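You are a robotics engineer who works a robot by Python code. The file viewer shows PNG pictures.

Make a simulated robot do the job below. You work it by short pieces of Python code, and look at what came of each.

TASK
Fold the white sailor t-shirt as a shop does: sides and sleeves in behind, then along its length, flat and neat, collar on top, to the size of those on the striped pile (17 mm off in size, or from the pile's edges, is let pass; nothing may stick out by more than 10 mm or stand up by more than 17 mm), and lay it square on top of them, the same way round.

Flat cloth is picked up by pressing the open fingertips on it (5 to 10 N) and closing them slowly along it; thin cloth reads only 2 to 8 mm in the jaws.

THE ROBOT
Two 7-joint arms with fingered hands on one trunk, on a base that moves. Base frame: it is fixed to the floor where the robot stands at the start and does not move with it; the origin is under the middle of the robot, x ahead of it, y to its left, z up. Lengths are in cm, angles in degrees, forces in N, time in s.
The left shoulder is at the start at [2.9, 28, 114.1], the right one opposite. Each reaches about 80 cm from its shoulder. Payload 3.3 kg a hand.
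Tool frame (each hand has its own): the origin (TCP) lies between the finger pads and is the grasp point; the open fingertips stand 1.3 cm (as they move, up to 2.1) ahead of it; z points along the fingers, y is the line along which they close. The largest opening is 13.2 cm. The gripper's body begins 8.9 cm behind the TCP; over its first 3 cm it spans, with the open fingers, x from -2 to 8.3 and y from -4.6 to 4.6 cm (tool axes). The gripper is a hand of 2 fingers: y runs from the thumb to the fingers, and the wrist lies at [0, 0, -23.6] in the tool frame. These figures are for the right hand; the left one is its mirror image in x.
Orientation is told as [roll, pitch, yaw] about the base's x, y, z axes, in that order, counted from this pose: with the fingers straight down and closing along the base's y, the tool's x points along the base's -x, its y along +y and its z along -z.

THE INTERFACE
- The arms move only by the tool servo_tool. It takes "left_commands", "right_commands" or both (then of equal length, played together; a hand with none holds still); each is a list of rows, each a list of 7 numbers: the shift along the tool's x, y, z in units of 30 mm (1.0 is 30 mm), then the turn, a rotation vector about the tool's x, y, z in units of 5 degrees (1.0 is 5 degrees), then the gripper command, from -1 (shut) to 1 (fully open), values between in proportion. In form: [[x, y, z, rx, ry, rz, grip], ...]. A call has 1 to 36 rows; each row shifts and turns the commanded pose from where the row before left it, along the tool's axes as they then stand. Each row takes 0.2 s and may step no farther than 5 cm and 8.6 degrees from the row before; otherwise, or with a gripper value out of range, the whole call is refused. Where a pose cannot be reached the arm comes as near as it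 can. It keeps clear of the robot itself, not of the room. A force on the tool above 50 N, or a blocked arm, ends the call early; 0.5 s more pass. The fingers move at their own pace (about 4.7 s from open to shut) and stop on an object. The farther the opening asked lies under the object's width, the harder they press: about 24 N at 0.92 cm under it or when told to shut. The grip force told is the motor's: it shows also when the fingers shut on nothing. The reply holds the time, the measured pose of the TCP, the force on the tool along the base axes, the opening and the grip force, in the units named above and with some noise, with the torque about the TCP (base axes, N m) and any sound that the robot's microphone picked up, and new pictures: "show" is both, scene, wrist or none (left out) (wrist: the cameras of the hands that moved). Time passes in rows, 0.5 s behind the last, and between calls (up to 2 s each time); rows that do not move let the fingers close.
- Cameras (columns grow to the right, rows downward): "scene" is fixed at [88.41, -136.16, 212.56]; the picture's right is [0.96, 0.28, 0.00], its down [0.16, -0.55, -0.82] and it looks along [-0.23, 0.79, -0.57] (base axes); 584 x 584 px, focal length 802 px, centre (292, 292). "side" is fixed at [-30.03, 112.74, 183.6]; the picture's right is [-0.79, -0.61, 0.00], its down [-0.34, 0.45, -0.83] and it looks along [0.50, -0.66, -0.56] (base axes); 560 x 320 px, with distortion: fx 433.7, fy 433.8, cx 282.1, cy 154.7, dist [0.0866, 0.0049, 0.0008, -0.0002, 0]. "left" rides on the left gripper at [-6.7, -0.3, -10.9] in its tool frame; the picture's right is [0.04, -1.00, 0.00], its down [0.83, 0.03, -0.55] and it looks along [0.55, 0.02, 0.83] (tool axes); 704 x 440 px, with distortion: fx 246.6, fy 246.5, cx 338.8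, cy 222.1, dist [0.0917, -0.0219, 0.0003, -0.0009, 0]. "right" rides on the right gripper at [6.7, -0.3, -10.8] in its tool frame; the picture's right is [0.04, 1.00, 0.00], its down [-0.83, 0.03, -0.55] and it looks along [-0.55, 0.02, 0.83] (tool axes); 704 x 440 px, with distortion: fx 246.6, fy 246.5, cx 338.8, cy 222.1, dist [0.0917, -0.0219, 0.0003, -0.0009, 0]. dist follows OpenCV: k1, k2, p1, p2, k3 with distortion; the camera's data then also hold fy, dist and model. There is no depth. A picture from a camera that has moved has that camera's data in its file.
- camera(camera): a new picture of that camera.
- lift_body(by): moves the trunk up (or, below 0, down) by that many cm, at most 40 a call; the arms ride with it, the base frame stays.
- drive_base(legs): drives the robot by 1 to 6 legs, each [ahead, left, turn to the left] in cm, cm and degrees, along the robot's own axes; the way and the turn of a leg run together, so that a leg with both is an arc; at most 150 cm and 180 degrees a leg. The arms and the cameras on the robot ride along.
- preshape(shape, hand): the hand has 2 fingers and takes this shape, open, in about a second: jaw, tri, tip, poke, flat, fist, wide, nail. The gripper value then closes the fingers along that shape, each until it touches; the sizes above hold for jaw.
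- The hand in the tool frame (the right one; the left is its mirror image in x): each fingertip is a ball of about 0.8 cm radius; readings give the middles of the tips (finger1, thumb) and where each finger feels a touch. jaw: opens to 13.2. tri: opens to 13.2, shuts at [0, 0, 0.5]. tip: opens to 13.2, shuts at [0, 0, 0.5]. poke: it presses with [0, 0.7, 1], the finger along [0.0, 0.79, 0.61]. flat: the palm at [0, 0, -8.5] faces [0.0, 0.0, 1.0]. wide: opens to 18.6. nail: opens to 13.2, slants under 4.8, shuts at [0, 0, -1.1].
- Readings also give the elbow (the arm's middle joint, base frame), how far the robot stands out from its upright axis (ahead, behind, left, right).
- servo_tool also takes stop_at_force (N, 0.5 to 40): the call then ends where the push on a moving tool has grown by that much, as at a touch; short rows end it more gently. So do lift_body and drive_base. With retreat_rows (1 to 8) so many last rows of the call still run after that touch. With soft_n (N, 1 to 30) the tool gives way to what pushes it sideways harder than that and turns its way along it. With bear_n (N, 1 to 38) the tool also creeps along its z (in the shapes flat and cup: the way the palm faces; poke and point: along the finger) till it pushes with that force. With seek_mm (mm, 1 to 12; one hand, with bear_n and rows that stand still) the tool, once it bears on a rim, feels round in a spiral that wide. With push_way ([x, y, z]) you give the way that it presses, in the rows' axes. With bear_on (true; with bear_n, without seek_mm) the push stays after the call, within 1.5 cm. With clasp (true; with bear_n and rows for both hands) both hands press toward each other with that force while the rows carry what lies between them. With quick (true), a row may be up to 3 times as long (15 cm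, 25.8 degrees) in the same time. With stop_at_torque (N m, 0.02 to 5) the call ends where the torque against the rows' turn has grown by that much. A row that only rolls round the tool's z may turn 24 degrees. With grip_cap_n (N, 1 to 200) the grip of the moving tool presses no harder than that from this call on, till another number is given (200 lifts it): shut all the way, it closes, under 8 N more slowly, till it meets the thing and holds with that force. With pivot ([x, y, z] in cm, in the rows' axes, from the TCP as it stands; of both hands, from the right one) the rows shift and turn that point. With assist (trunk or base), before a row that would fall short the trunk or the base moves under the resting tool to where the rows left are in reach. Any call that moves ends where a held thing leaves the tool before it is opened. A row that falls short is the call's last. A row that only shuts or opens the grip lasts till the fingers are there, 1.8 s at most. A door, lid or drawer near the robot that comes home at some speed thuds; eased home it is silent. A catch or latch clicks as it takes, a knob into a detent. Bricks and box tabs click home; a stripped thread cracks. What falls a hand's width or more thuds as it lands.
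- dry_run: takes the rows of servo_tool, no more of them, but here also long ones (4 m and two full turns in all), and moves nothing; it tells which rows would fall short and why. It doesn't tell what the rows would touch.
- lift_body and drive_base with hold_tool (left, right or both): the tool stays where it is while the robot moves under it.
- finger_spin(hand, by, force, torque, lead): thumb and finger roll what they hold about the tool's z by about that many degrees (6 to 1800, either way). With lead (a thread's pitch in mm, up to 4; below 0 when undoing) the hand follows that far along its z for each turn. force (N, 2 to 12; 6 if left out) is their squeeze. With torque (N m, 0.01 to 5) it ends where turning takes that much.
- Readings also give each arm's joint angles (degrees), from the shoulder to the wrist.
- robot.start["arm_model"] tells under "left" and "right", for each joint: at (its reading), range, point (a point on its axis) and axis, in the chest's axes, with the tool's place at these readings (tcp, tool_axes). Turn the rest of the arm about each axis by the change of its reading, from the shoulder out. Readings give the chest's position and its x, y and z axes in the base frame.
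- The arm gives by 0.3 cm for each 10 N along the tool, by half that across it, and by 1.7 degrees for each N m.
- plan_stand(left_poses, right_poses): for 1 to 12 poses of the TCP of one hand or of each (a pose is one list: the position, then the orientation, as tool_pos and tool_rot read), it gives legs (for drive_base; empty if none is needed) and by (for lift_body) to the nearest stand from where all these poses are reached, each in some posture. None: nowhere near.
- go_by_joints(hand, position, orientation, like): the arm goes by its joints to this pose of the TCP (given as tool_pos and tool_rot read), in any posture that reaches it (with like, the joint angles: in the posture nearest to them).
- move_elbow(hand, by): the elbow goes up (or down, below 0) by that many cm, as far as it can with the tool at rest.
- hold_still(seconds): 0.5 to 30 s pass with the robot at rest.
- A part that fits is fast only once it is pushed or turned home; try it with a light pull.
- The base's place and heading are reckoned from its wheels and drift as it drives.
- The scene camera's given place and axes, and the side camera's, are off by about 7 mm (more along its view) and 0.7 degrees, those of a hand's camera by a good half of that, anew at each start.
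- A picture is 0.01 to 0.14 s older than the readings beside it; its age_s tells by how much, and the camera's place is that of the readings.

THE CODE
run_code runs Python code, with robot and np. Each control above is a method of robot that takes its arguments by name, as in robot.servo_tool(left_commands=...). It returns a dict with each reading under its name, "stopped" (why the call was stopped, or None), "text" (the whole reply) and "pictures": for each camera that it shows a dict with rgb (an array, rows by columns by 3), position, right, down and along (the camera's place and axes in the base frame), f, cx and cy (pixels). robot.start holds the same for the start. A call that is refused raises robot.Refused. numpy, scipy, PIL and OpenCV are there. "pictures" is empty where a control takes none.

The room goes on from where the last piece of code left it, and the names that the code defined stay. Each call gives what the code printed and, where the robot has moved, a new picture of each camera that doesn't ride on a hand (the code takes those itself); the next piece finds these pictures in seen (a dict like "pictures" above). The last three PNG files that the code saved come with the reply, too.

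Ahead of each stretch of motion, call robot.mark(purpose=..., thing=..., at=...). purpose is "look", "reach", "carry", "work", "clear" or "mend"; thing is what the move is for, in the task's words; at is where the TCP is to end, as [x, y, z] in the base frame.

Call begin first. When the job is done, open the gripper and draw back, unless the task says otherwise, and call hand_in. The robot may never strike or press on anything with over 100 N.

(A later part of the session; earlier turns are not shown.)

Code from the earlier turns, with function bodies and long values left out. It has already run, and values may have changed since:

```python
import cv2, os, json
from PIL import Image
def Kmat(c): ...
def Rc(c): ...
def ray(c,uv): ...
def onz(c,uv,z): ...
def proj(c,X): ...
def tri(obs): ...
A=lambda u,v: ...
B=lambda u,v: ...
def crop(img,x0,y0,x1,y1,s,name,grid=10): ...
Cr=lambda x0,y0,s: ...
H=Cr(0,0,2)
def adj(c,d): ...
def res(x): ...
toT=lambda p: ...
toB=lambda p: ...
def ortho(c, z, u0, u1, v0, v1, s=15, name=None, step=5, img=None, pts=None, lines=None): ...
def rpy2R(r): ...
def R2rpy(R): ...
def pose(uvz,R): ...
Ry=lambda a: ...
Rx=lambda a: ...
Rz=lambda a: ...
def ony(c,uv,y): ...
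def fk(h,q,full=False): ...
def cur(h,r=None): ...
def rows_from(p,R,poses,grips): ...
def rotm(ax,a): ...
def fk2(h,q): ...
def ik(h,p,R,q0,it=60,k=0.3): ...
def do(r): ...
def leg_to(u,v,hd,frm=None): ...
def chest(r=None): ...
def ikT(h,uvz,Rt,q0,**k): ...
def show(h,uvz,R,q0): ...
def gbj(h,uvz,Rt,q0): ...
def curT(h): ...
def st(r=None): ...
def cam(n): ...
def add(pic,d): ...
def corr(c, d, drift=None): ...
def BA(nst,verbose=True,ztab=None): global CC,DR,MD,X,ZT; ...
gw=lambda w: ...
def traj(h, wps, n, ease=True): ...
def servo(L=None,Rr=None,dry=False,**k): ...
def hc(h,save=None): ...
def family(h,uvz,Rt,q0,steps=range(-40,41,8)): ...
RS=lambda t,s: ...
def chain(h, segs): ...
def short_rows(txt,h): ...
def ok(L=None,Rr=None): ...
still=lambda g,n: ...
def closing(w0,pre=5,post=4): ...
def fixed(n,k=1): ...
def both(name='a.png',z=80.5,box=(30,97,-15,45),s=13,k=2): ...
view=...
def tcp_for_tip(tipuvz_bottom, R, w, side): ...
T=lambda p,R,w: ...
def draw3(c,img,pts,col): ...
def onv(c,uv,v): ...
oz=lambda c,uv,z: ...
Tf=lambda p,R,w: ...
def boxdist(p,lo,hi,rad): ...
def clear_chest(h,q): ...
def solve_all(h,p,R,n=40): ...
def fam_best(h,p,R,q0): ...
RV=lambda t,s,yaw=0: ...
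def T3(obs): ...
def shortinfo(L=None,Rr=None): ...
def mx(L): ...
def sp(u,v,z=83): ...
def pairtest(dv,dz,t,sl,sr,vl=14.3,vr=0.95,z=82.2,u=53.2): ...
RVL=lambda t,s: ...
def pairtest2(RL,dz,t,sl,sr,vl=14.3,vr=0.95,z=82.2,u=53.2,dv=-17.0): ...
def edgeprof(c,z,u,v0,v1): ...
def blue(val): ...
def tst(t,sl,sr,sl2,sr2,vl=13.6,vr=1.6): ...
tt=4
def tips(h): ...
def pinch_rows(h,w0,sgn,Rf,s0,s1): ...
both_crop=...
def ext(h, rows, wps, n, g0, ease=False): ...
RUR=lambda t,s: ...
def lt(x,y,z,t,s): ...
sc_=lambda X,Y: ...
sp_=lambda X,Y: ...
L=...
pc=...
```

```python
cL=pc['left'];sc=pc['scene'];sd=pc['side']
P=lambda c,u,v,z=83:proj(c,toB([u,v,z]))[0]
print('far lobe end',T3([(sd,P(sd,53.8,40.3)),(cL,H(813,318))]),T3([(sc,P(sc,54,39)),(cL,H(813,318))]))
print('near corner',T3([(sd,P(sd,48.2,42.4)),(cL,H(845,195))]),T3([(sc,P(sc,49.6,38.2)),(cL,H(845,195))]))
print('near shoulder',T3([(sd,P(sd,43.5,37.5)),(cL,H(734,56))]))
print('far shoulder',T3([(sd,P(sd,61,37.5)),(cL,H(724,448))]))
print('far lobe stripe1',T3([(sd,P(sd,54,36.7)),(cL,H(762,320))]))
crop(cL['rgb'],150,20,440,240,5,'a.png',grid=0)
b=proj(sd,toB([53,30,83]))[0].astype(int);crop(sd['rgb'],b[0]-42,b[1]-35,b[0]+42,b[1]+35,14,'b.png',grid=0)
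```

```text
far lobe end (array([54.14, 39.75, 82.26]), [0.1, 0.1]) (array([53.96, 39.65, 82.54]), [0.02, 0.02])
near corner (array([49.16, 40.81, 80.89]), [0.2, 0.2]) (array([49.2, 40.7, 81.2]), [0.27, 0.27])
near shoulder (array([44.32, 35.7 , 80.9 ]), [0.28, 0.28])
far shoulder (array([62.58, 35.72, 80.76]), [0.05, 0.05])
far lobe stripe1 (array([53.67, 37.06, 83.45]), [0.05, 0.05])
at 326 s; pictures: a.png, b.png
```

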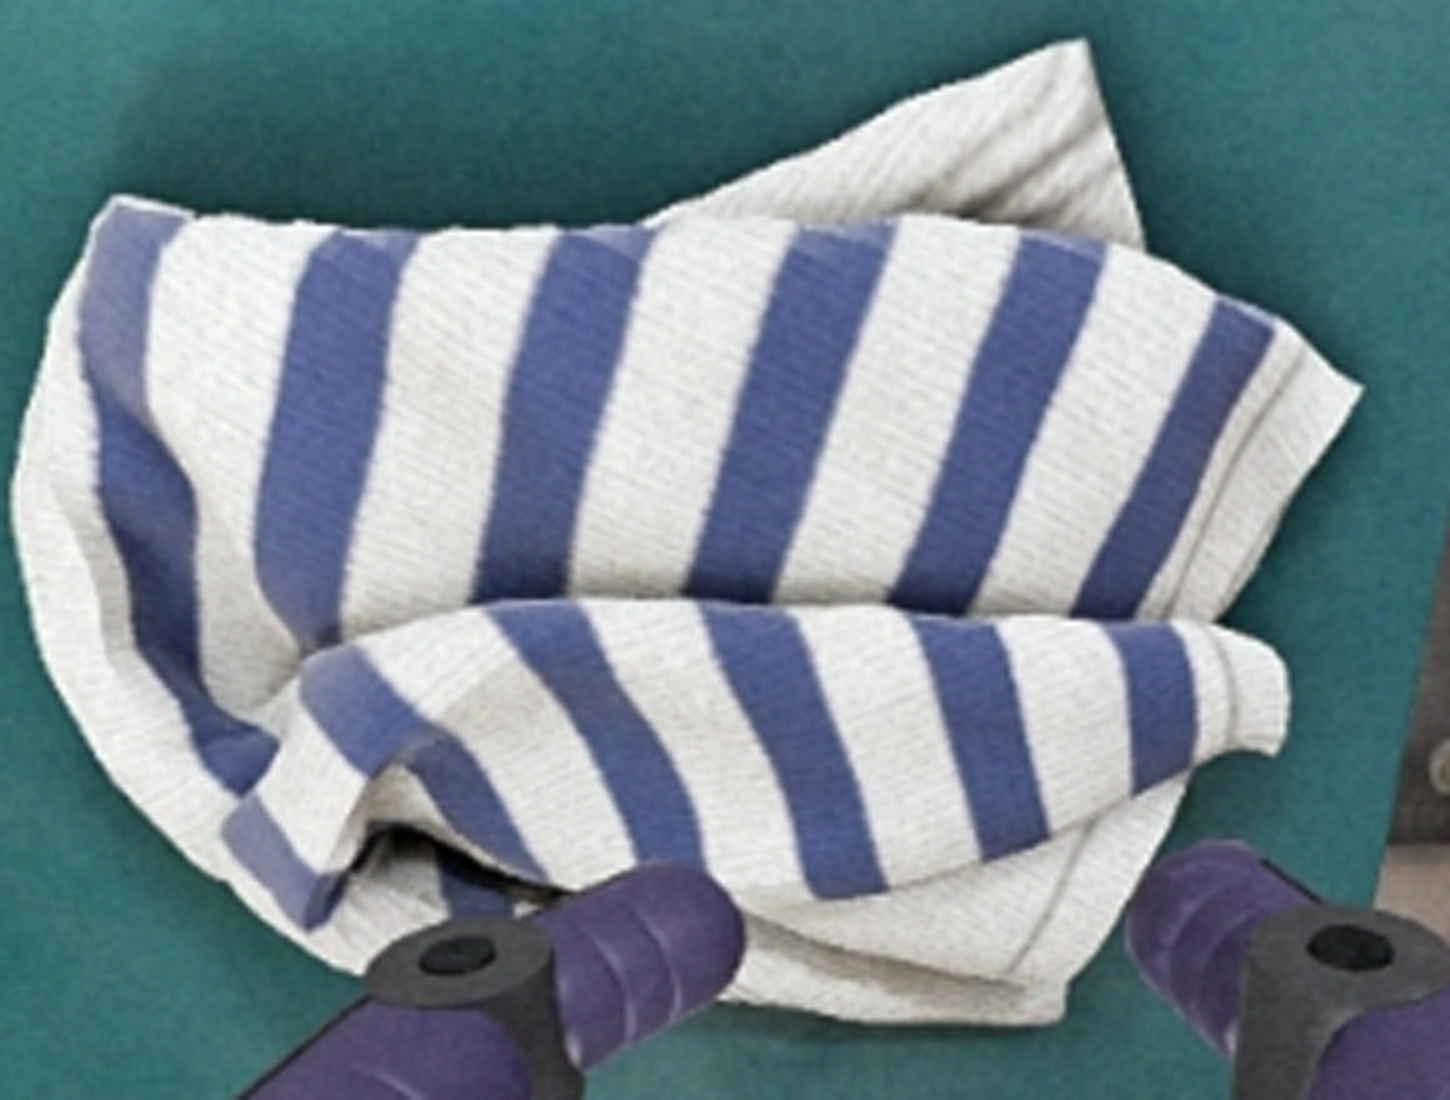

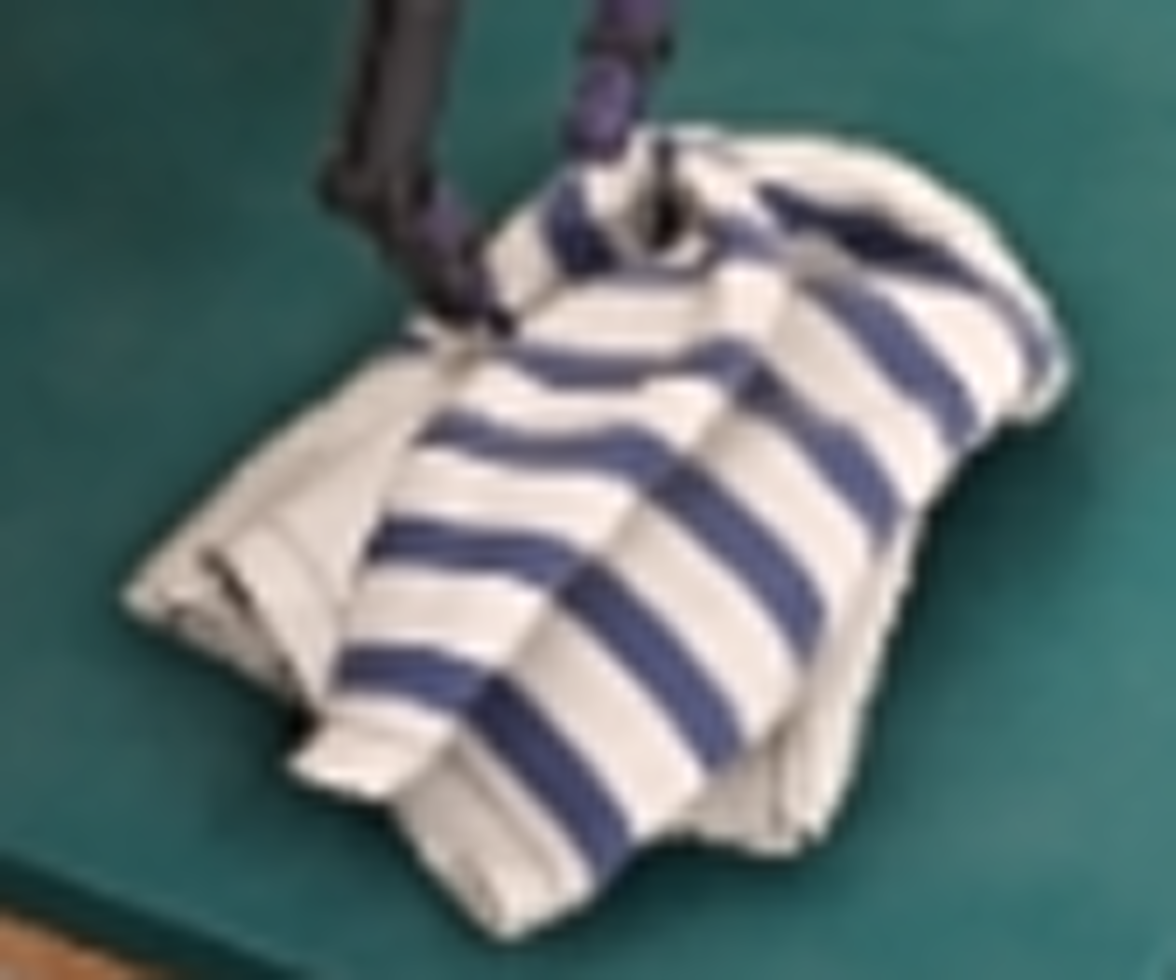

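```python
R=RVL(0,-7)
L=traj('left',[(.6,[49.2,37.0,86.5],R,gw(3.6)),(1,[49.2,37.0,82.6],R,gw(3.6))],12)+still(gw(3.6),2)
Rr=traj('right',[(1,[52,-19,94],RUR(0,25),gw(3))],12)+still(gw(3),2)
if ok(L,Rr):
    r0=servo(L,Rr)
    r1=servo(still(gw(3.6),9),bear_n=11,show='wrist');pc={k:corr(v,MD[k]) for k,v in r1['pictures'].items()};view(pc)
    h='left';print(h,'dF',toT(r1[h+'_force'])-toT(r0[h+'_force']),'dT',toT(r1[h+'_ft_torque'])-toT(r0[h+'_ft_torque']));print(tips('left'))
```

```text
t 328.8 stopped None
left [49.17 37.06 82.58] z-axis [-0.   -0.12 -0.99] y [ 0.   -0.99  0.12] F [-0.74 -2.71  3.  ] w 3.6 gf 0.0 q [49.8, 44.0, -106.7, 87.7, -37.8, -20.5, 35.0] tips [[0.0, 2.53, 0.46], [0.03, -2.72, 0.49]]
right [ 51.99 -19.02  94.03] z-axis [ 0.    0.42 -0.91] y [-1.  0. -0.] F [-0.1   0.02  0.5 ] w 3.06 gf 0.0 q [48.5, 58.7, -84.2, 102.2, -48.4, -5.3, -57.9] tips [[-0.04, 2.29, 0.54], [-0.03, -2.37, 0.48]]
left_mean force [-0.19, -2.65, 2.83]
right_mean force [0.06, -0.15, 0.37]
t 331.0 stopped None
left [49.2  36.97 81.81] z-axis [-0.   -0.11 -0.99] y [ 0.   -0.99  0.11] F [-1.22 -0.98 12.5 ] w 3.72 gf 0.0 q [48.9, 42.7, -106.7, 85.4, -37.0, -20.2, 34.3] tips [[0.0, 2.53, 0.46], [0.07, -2.64, 0.37]]
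right [ 51.95 -19.02  94.03] z-axis [ 0.    0.43 -0.9 ] y [-1.  0. -0.] F [0.  0.  0.1] w 3.06 gf 0.1 q [48.5, 58.7, -84.2, 102.1, -48.4, -5.3, -57.9] tips [[-0.04, 2.29, 0.54], [-0.03, -2.37, 0.48]]
left_mean force [-0.29, -2.11, 5.62]
right_mean force [0.03, 0.02, 0.28]
left dF [-0.47  1.73  9.5 ] dT [0.17 0.03 0.02]
[array([49.2 , 34.4 , 81.64]), array([49.26, 39.55, 81.14])]
at 331 s; pictures: scene, side, b.png
```

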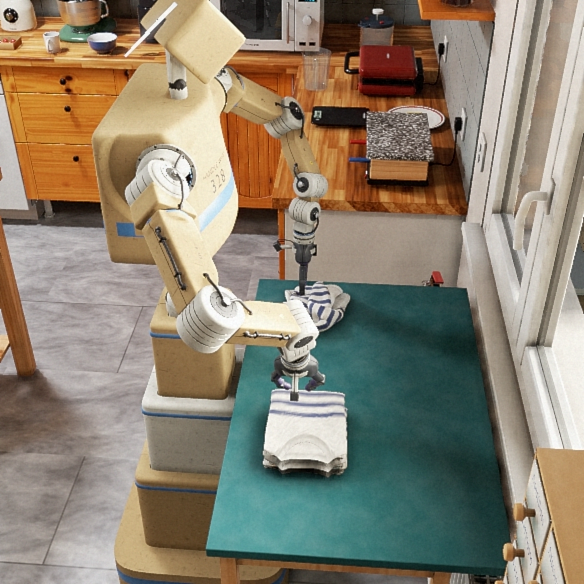

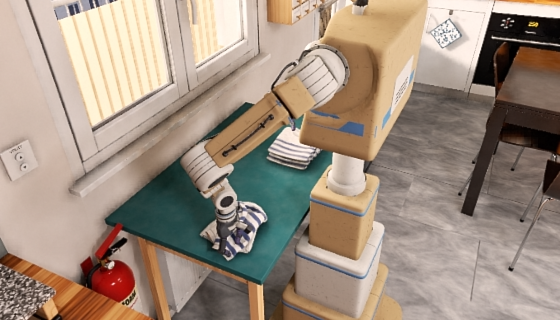

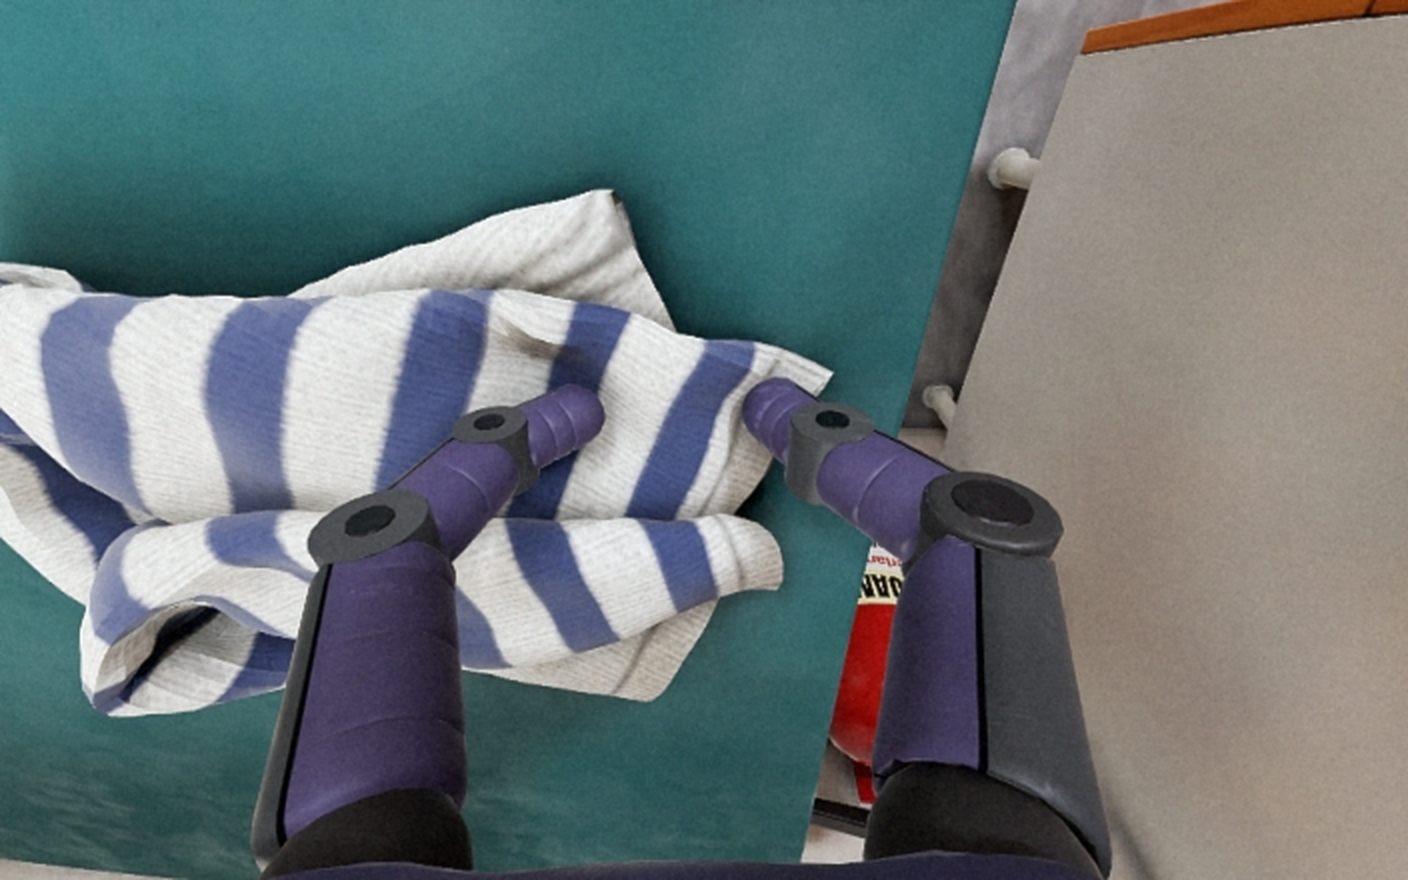

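```python
L=pinch_rows('left',3.7,-1,lambda s:RVL(0,-s),5.5,7.5)
r=servo(L,bear_n=11)
pl,_=curT('left')
L=traj('left',[(.14,[49.2,pl[1]-1.5,87],RVL(0,-8),-1),(.32,[49.0,29,94],RVL(0,-12),-1),(.52,[48.5,18,97.5],RVL(0,-22),-1),(.72,[48.5,6.5,93],RVL(0,-36),-1),(.86,[48,0,86.5],RVL(0,-44),-1),(1,[44,-2.5,84],RVL(0,-46),-1)],36)
for x in L:x[6]=-1
print(mx(L))
if r['left_width']>0.8 and ok(L):
    robot.mark(purpose='mend',thing='hem of the white sailor t-shirt, taken back to open the fold',at=list(map(float,toB([44,-2.5,84]))))
    r=servo(L,show='both');pc={k:corr(v,MD[k]) for k,v in r['pictures'].items()};pc['side']=fixed('side',3);pc['right']=hc('right')
    view(pc,box=(34,72,-12,46),z=82,s=15)
```

```text
t 335.3 stopped None
left [49.22 35.73 81.5 ] z-axis [ 0.   -0.13 -0.99] y [-0.01 -0.99  0.13] F [-1.29 -0.35 10.8 ] w 1.29 gf 23.4 q [48.0, 41.6, -106.2, 85.0, -36.1, -20.3, 33.8] tips [[0.05, 0.68, 0.18], [-0.06, -1.05, 0.24]]
right [ 51.96 -19.    94.03] z-axis [ 0.    0.43 -0.9 ] y [-1.  0. -0.] F [ 0.06 -0.22  0.3 ] w 3.06 gf 0.0 q [48.6, 58.7, -84.2, 102.2, -48.5, -5.3, -57.8] tips [[-0.04, 2.29, 0.54], [-0.03, -2.37, 0.48]]
left_mean force [-1.25, -0.51, 11.14]
right_mean force [0.05, -0.09, 0.25]
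(2.75, 3.18)
t 343.0 stopped None
left [43.98 -2.65 84.01] z-axis [-0.   -0.72 -0.69] y [ 0.   -0.69  0.72] F [ 0.63 -2.98  0.7 ] w 1.2 gf 24.5 q [32.2, 5.0, -101.0, 64.0, -12.6, -6.1, 32.1] tips [[-0.02, 0.77, 0.28], [-0.06, -1.05, 0.24]]
right [ 51.97 -19.06  94.  ] z-axis [ 0.    0.43 -0.9 ] y [-1.  0. -0.] F [-0.02 -0.1   0.5 ] w 3.06 gf 0.1 q [48.6, 58.6, -84.2, 102.2, -48.5, -5.4, -57.7] tips [[-0.04, 2.29, 0.54], [-0.03, -2.37, 0.48]]
at 343 s; pictures: scene, side, a.png, b.png, c.png
```

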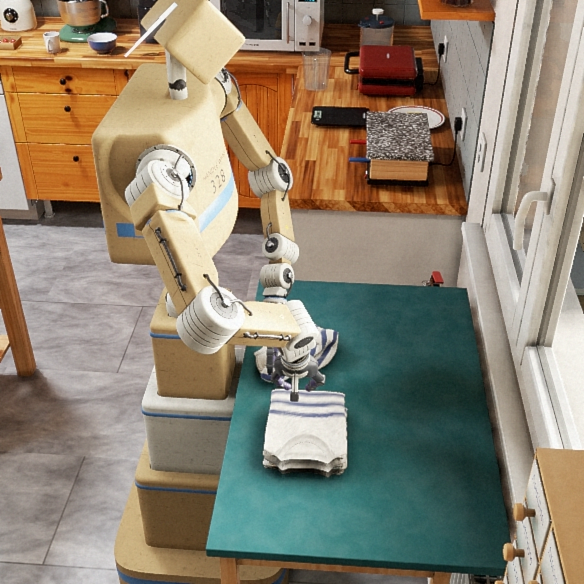

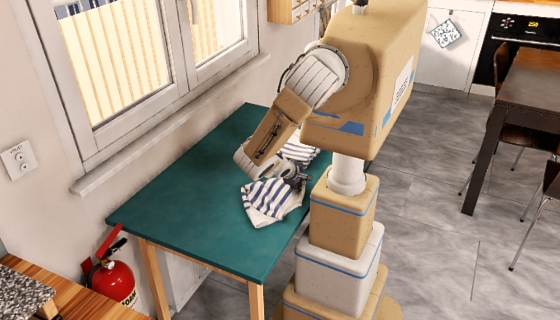

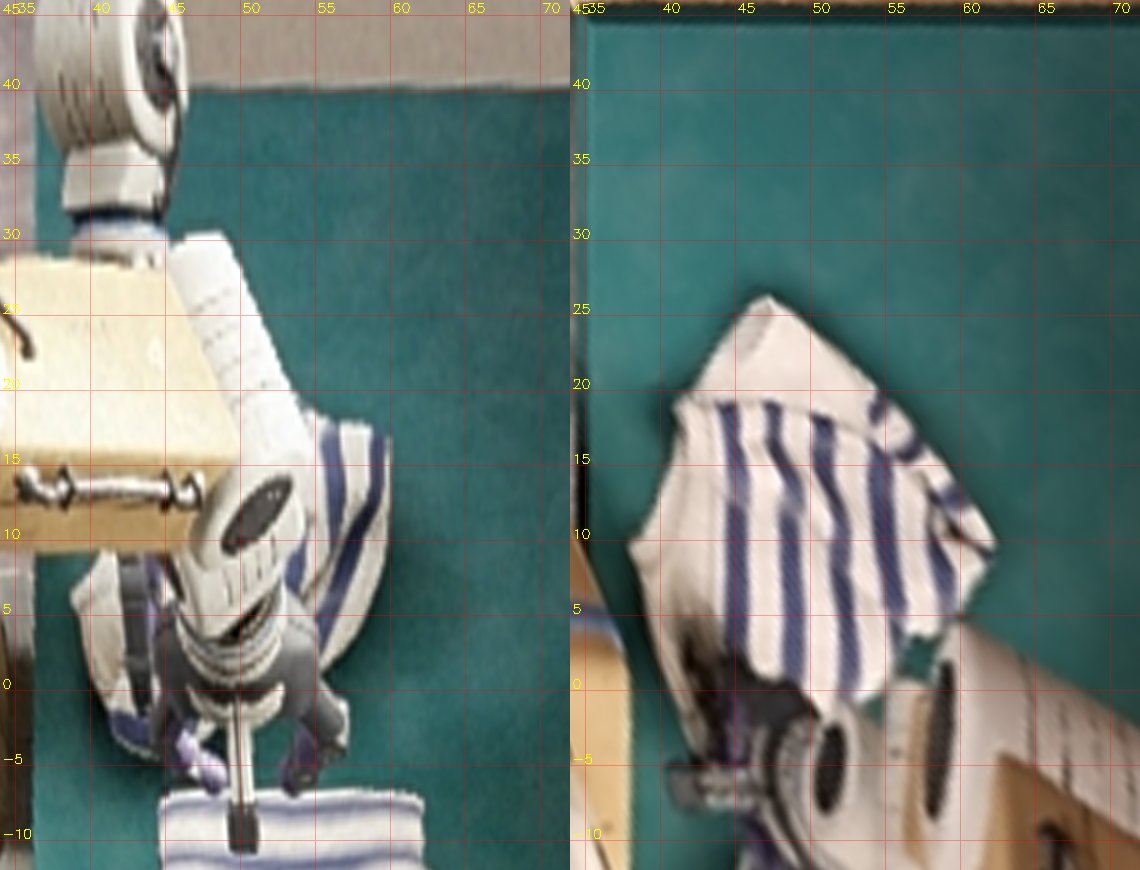

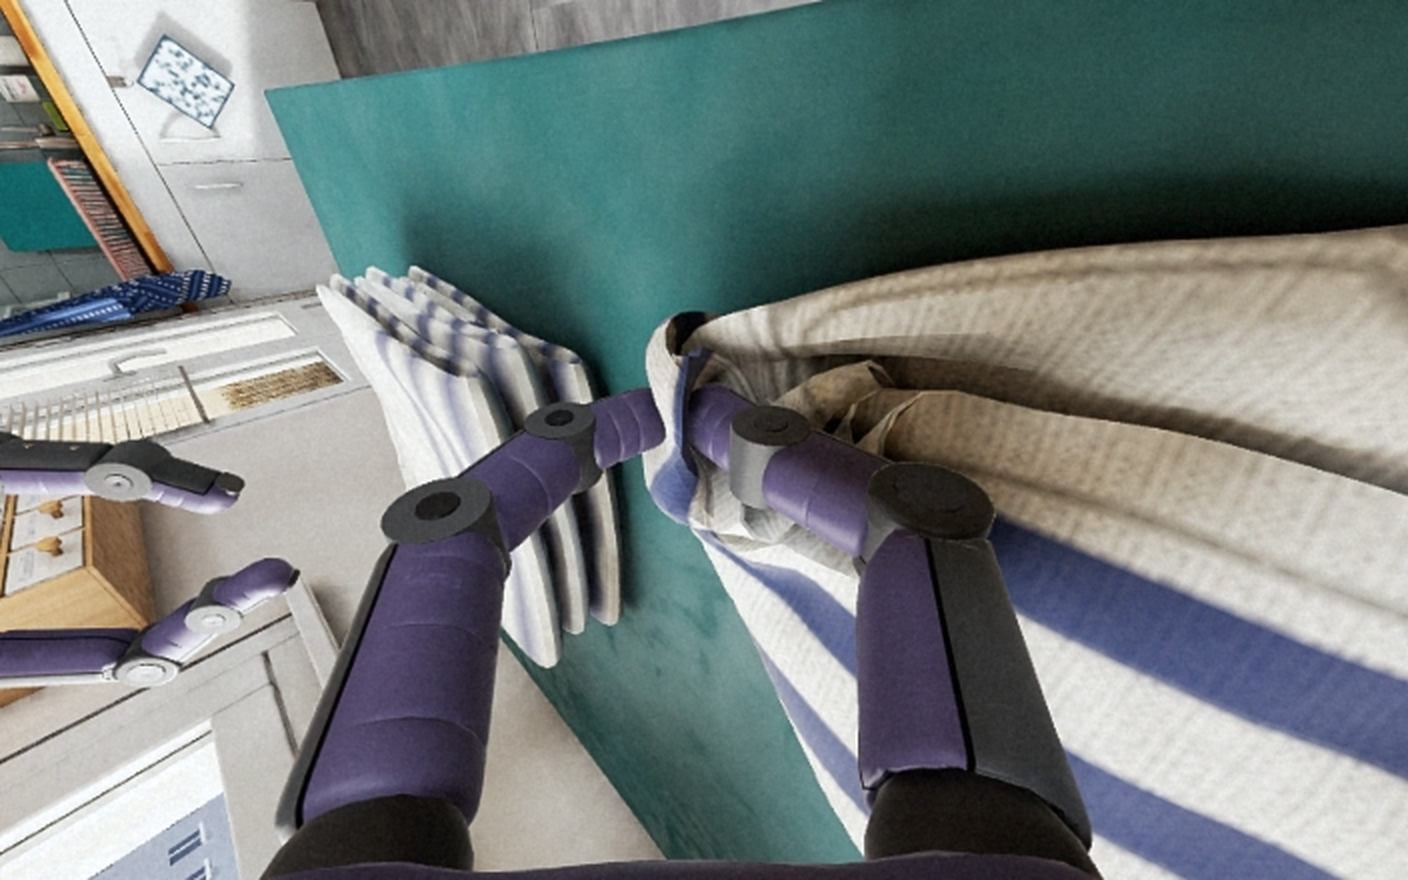

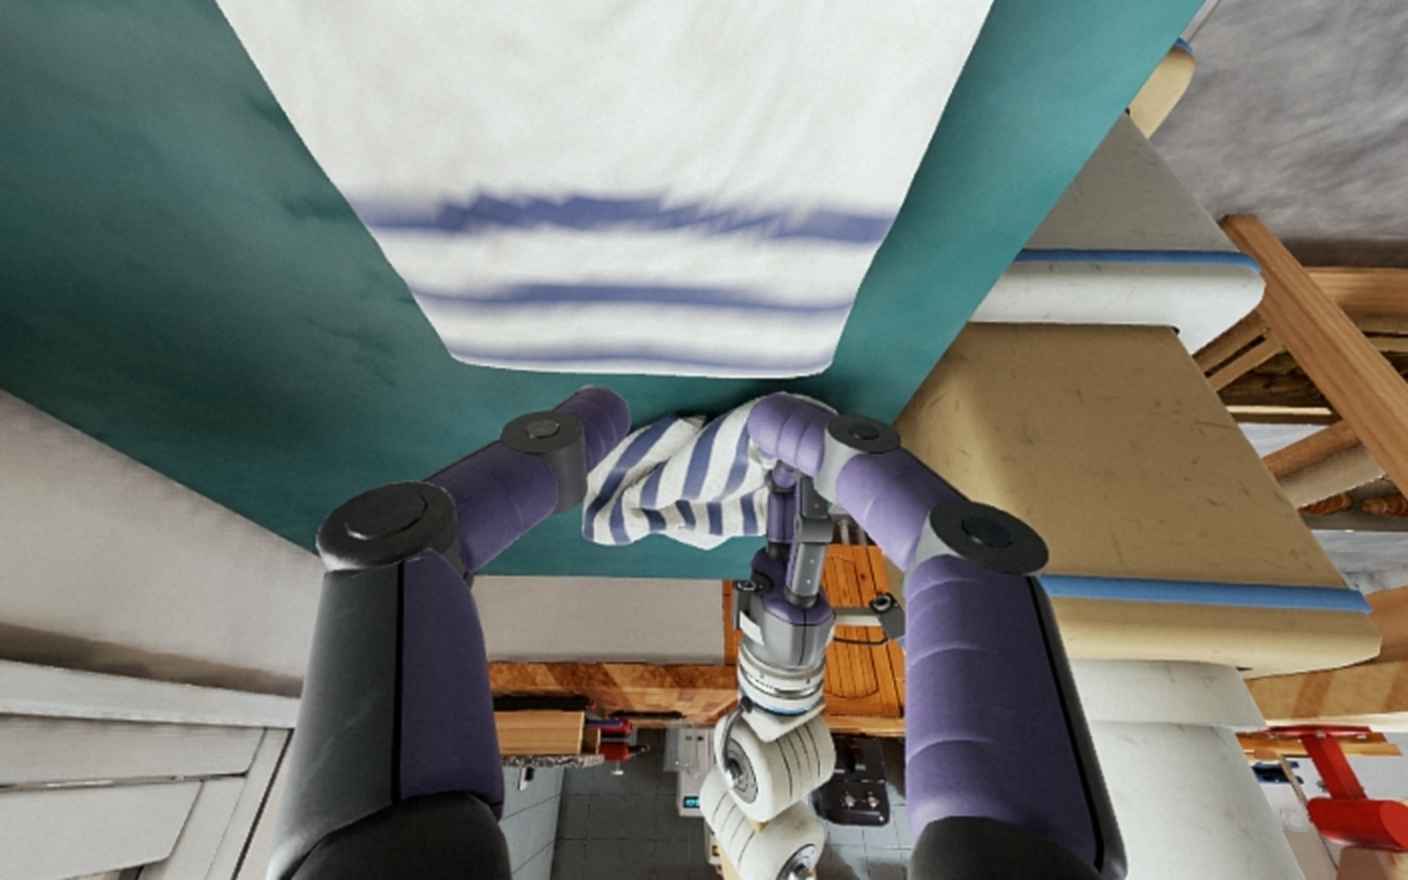

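```python
import linecache
pc={'scene':fixed('scene',3),'side':fixed('side',3),'left':hc('left'),'right':hc('right')}
view(pc,box=(30,76,-20,44),z=82,s=14)
print(curT('left'),curT('right'))
import inspect
```

```text
(array([43.98, -2.65, 84.01]), array([[ 1.  ,  0.  , -0.  ],
       [-0.  , -0.69, -0.72],
       [-0.01,  0.72, -0.69]])) (array([ 51.97, -19.06,  94.  ]), array([[-0.  , -1.  ,  0.  ],
       [-0.9 ,  0.  ,  0.43],
       [-0.43, -0.  , -0.9 ]]))
at 343 s; pictures: a.png, b.png, c.png
```

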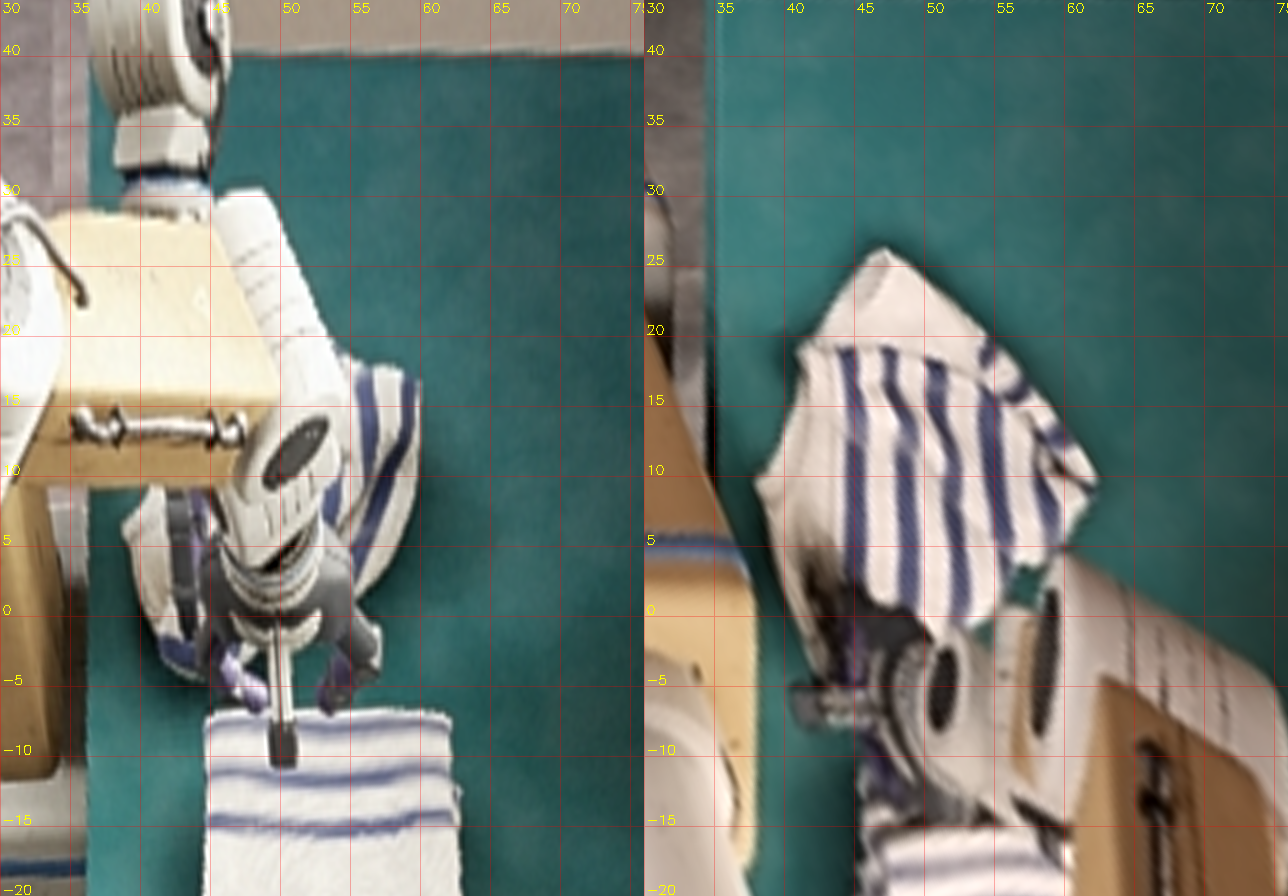

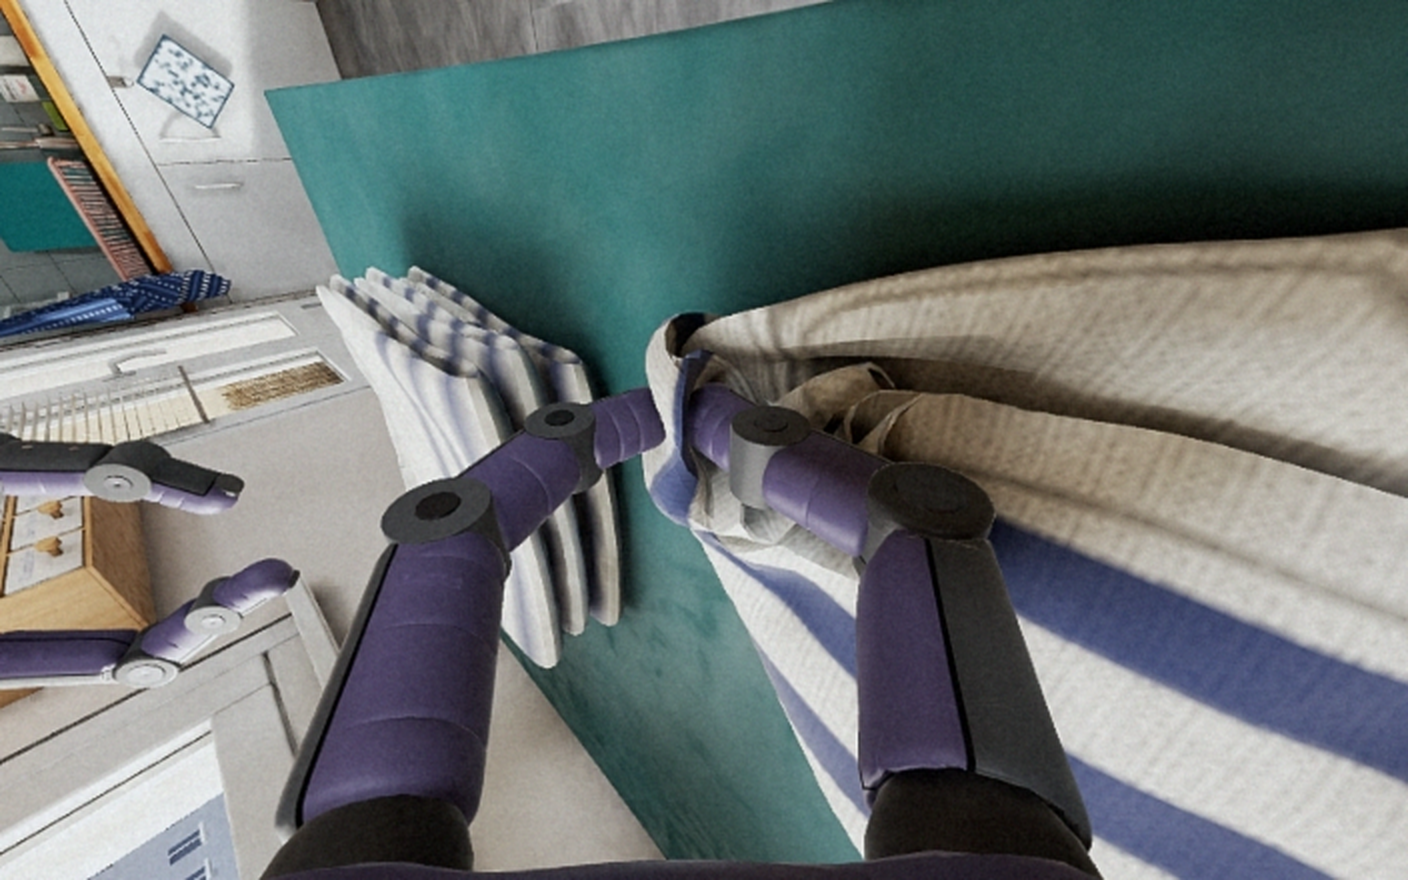

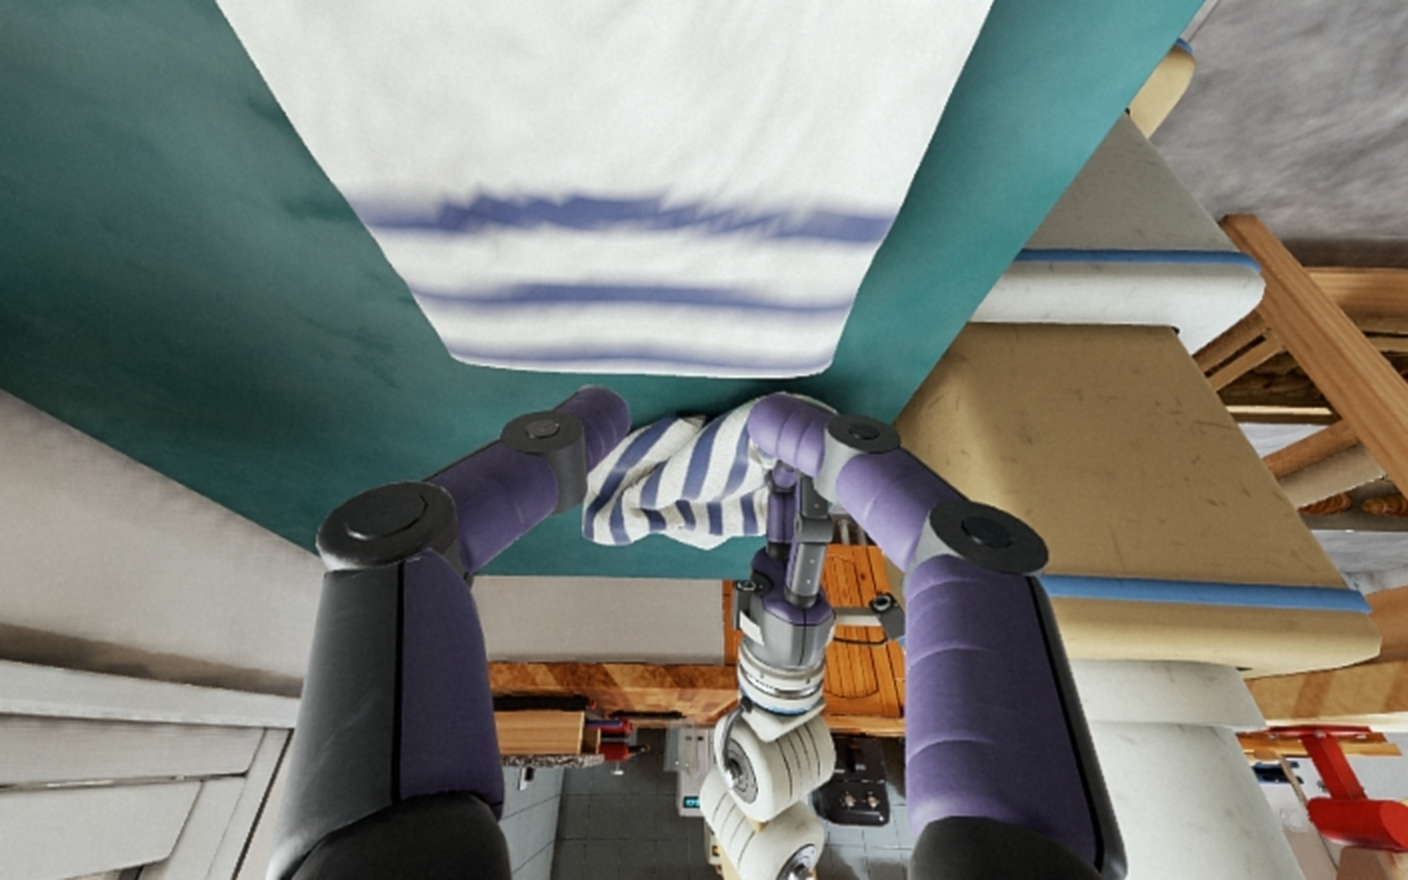

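```python
ims=[hc('left')['rgb'].astype(float) for _ in range(4)]
im=np.mean(ims,0)
c=im[130:320,290:520]
c=np.clip(255*(c/255)**0.75,0,255).astype(np.uint8)
Image.fromarray(cv2.resize(c,(1380,1140),interpolation=cv2.INTER_CUBIC)).save('b.png')
both_crop([48,8,82])
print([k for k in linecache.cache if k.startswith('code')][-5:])
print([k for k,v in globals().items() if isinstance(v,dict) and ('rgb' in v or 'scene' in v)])
p0=robot.start['pictures']
Image.fromarray(np.hstack([ortho(corr(p0[k],MD[k]),80.5,25,85,-15,45,12) for k in('scene','side')])).save('c.png')
```

```text
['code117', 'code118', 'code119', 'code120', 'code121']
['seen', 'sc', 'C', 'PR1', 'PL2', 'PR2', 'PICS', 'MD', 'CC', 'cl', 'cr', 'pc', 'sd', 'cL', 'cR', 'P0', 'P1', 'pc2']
at 343 s; pictures: b.png, a.png, c.png
```

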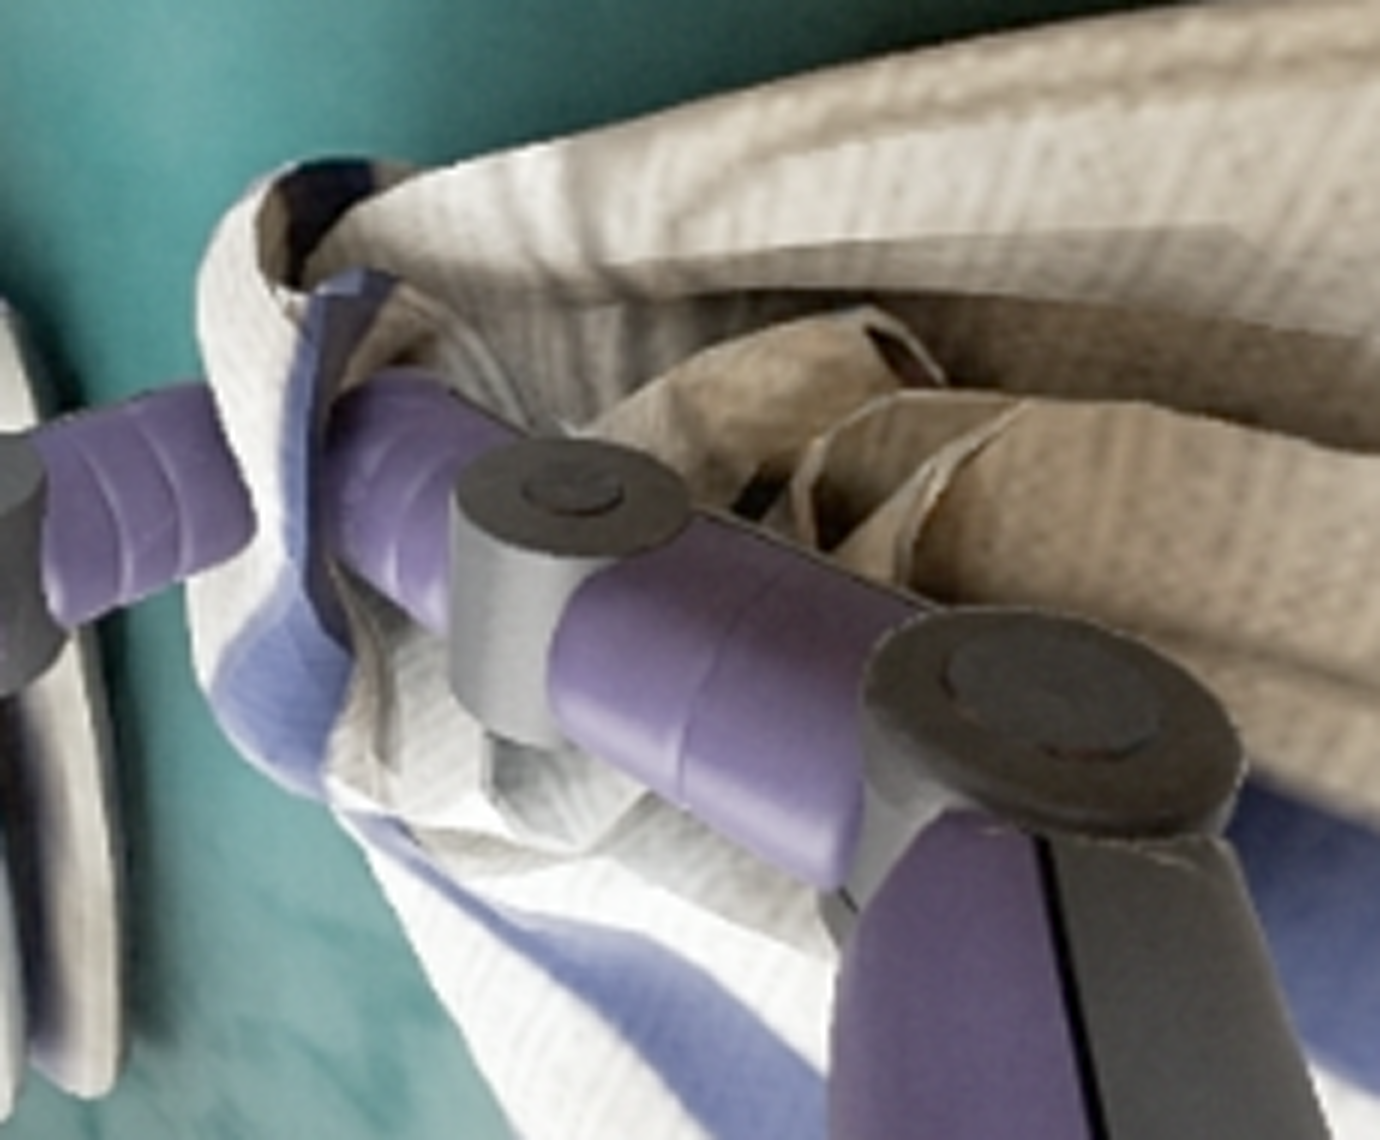

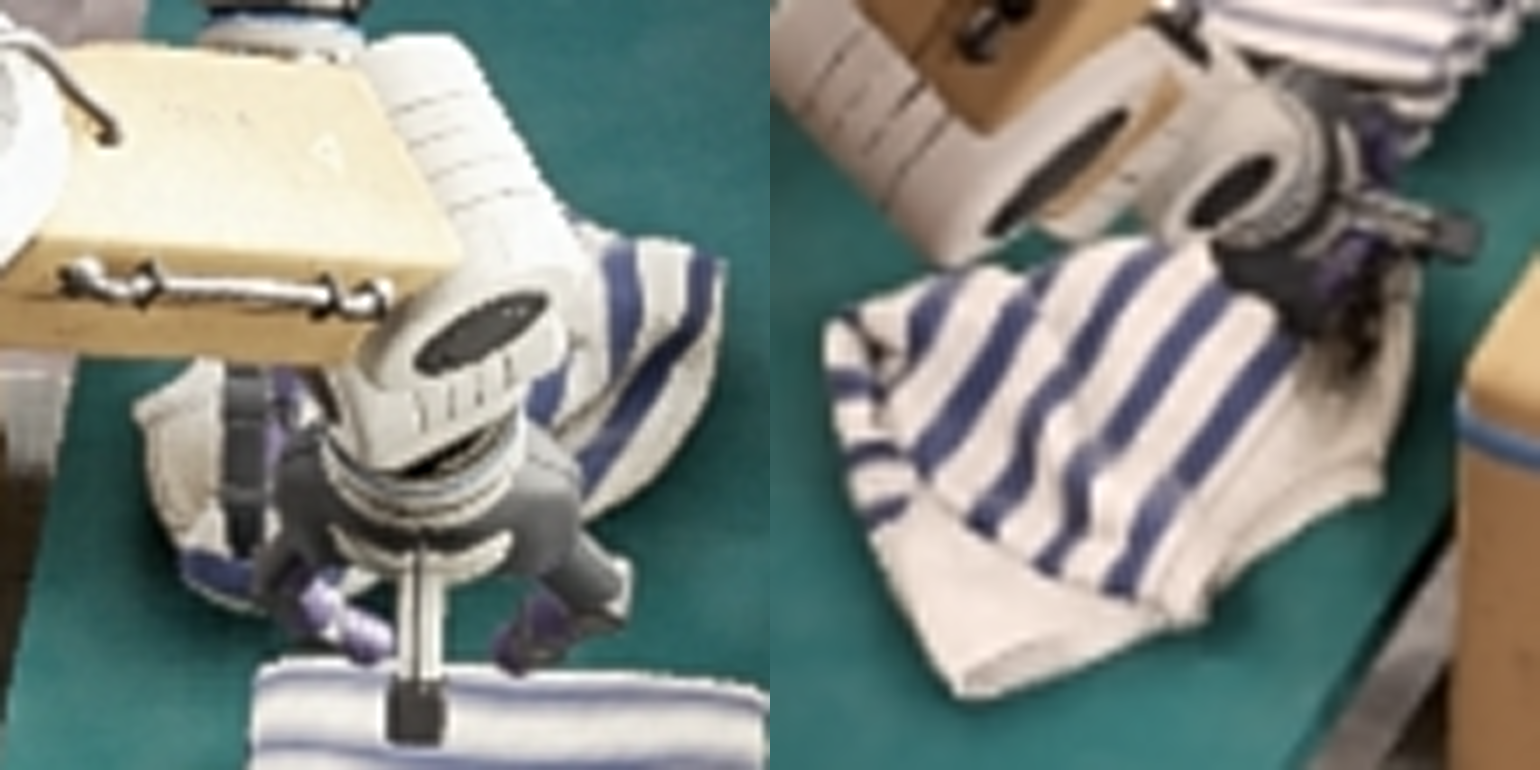

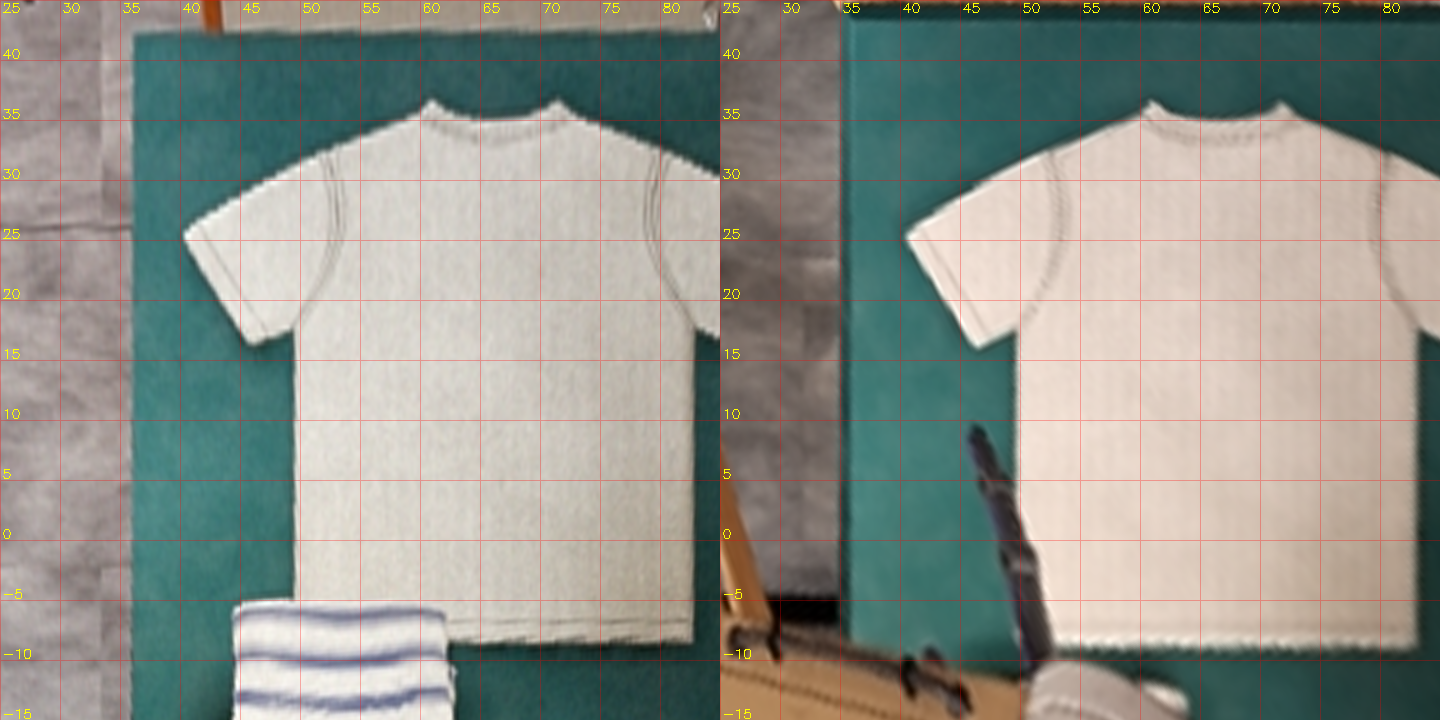

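```python
rows=traj('left',[(1,[44.0,-2.6,84.6],RVL(0,-36),gw(4.5))],7,ease=False)
rows=ext('left',rows,[(0.35,[44.5,-0.5,91],RVL(0,-28),gw(5)),(1,[47,13,101],RVL(0,-12),gw(5))],12,gw(4.5),ease=True)
print(mx(rows))
if ok(rows):
    robot.mark(purpose='mend',thing='white sailor t-shirt',at=list(map(float,toB([47,13,101]))))
    r=servo(rows,show='both')
    pc={'scene':fixed('scene',3),'side':fixed('side',3),'left':hc('left'),'right':hc('right')}
    view(pc,box=(30,76,-20,44),z=82,s=14)
```

```text
(3.2, 3.18)
t 347.4 stopped None
left [ 46.93  13.09 100.94] z-axis [ 0.   -0.21 -0.98] y [ 0.01 -0.98  0.21] F [-0.45 -3.28  2.2 ] w 4.98 gf 0.1 q [72.3, 12.0, -100.0, 116.7, -72.5, -24.6, 100.5] tips [[-0.02, 3.29, 0.54], [-0.02, -3.32, 0.46]]
right [ 51.98 -19.06  94.01] z-axis [ 0.    0.43 -0.9 ] y [-1.  0. -0.] F [0.24 0.16 0.3 ] w 3.06 gf 0.0 q [48.6, 58.8, -84.1, 102.5, -48.5, -5.5, -57.7] tips [[-0.04, 2.29, 0.54], [-0.03, -2.37, 0.48]]
at 347 s; pictures: scene, side, a.png, b.png, c.png
```

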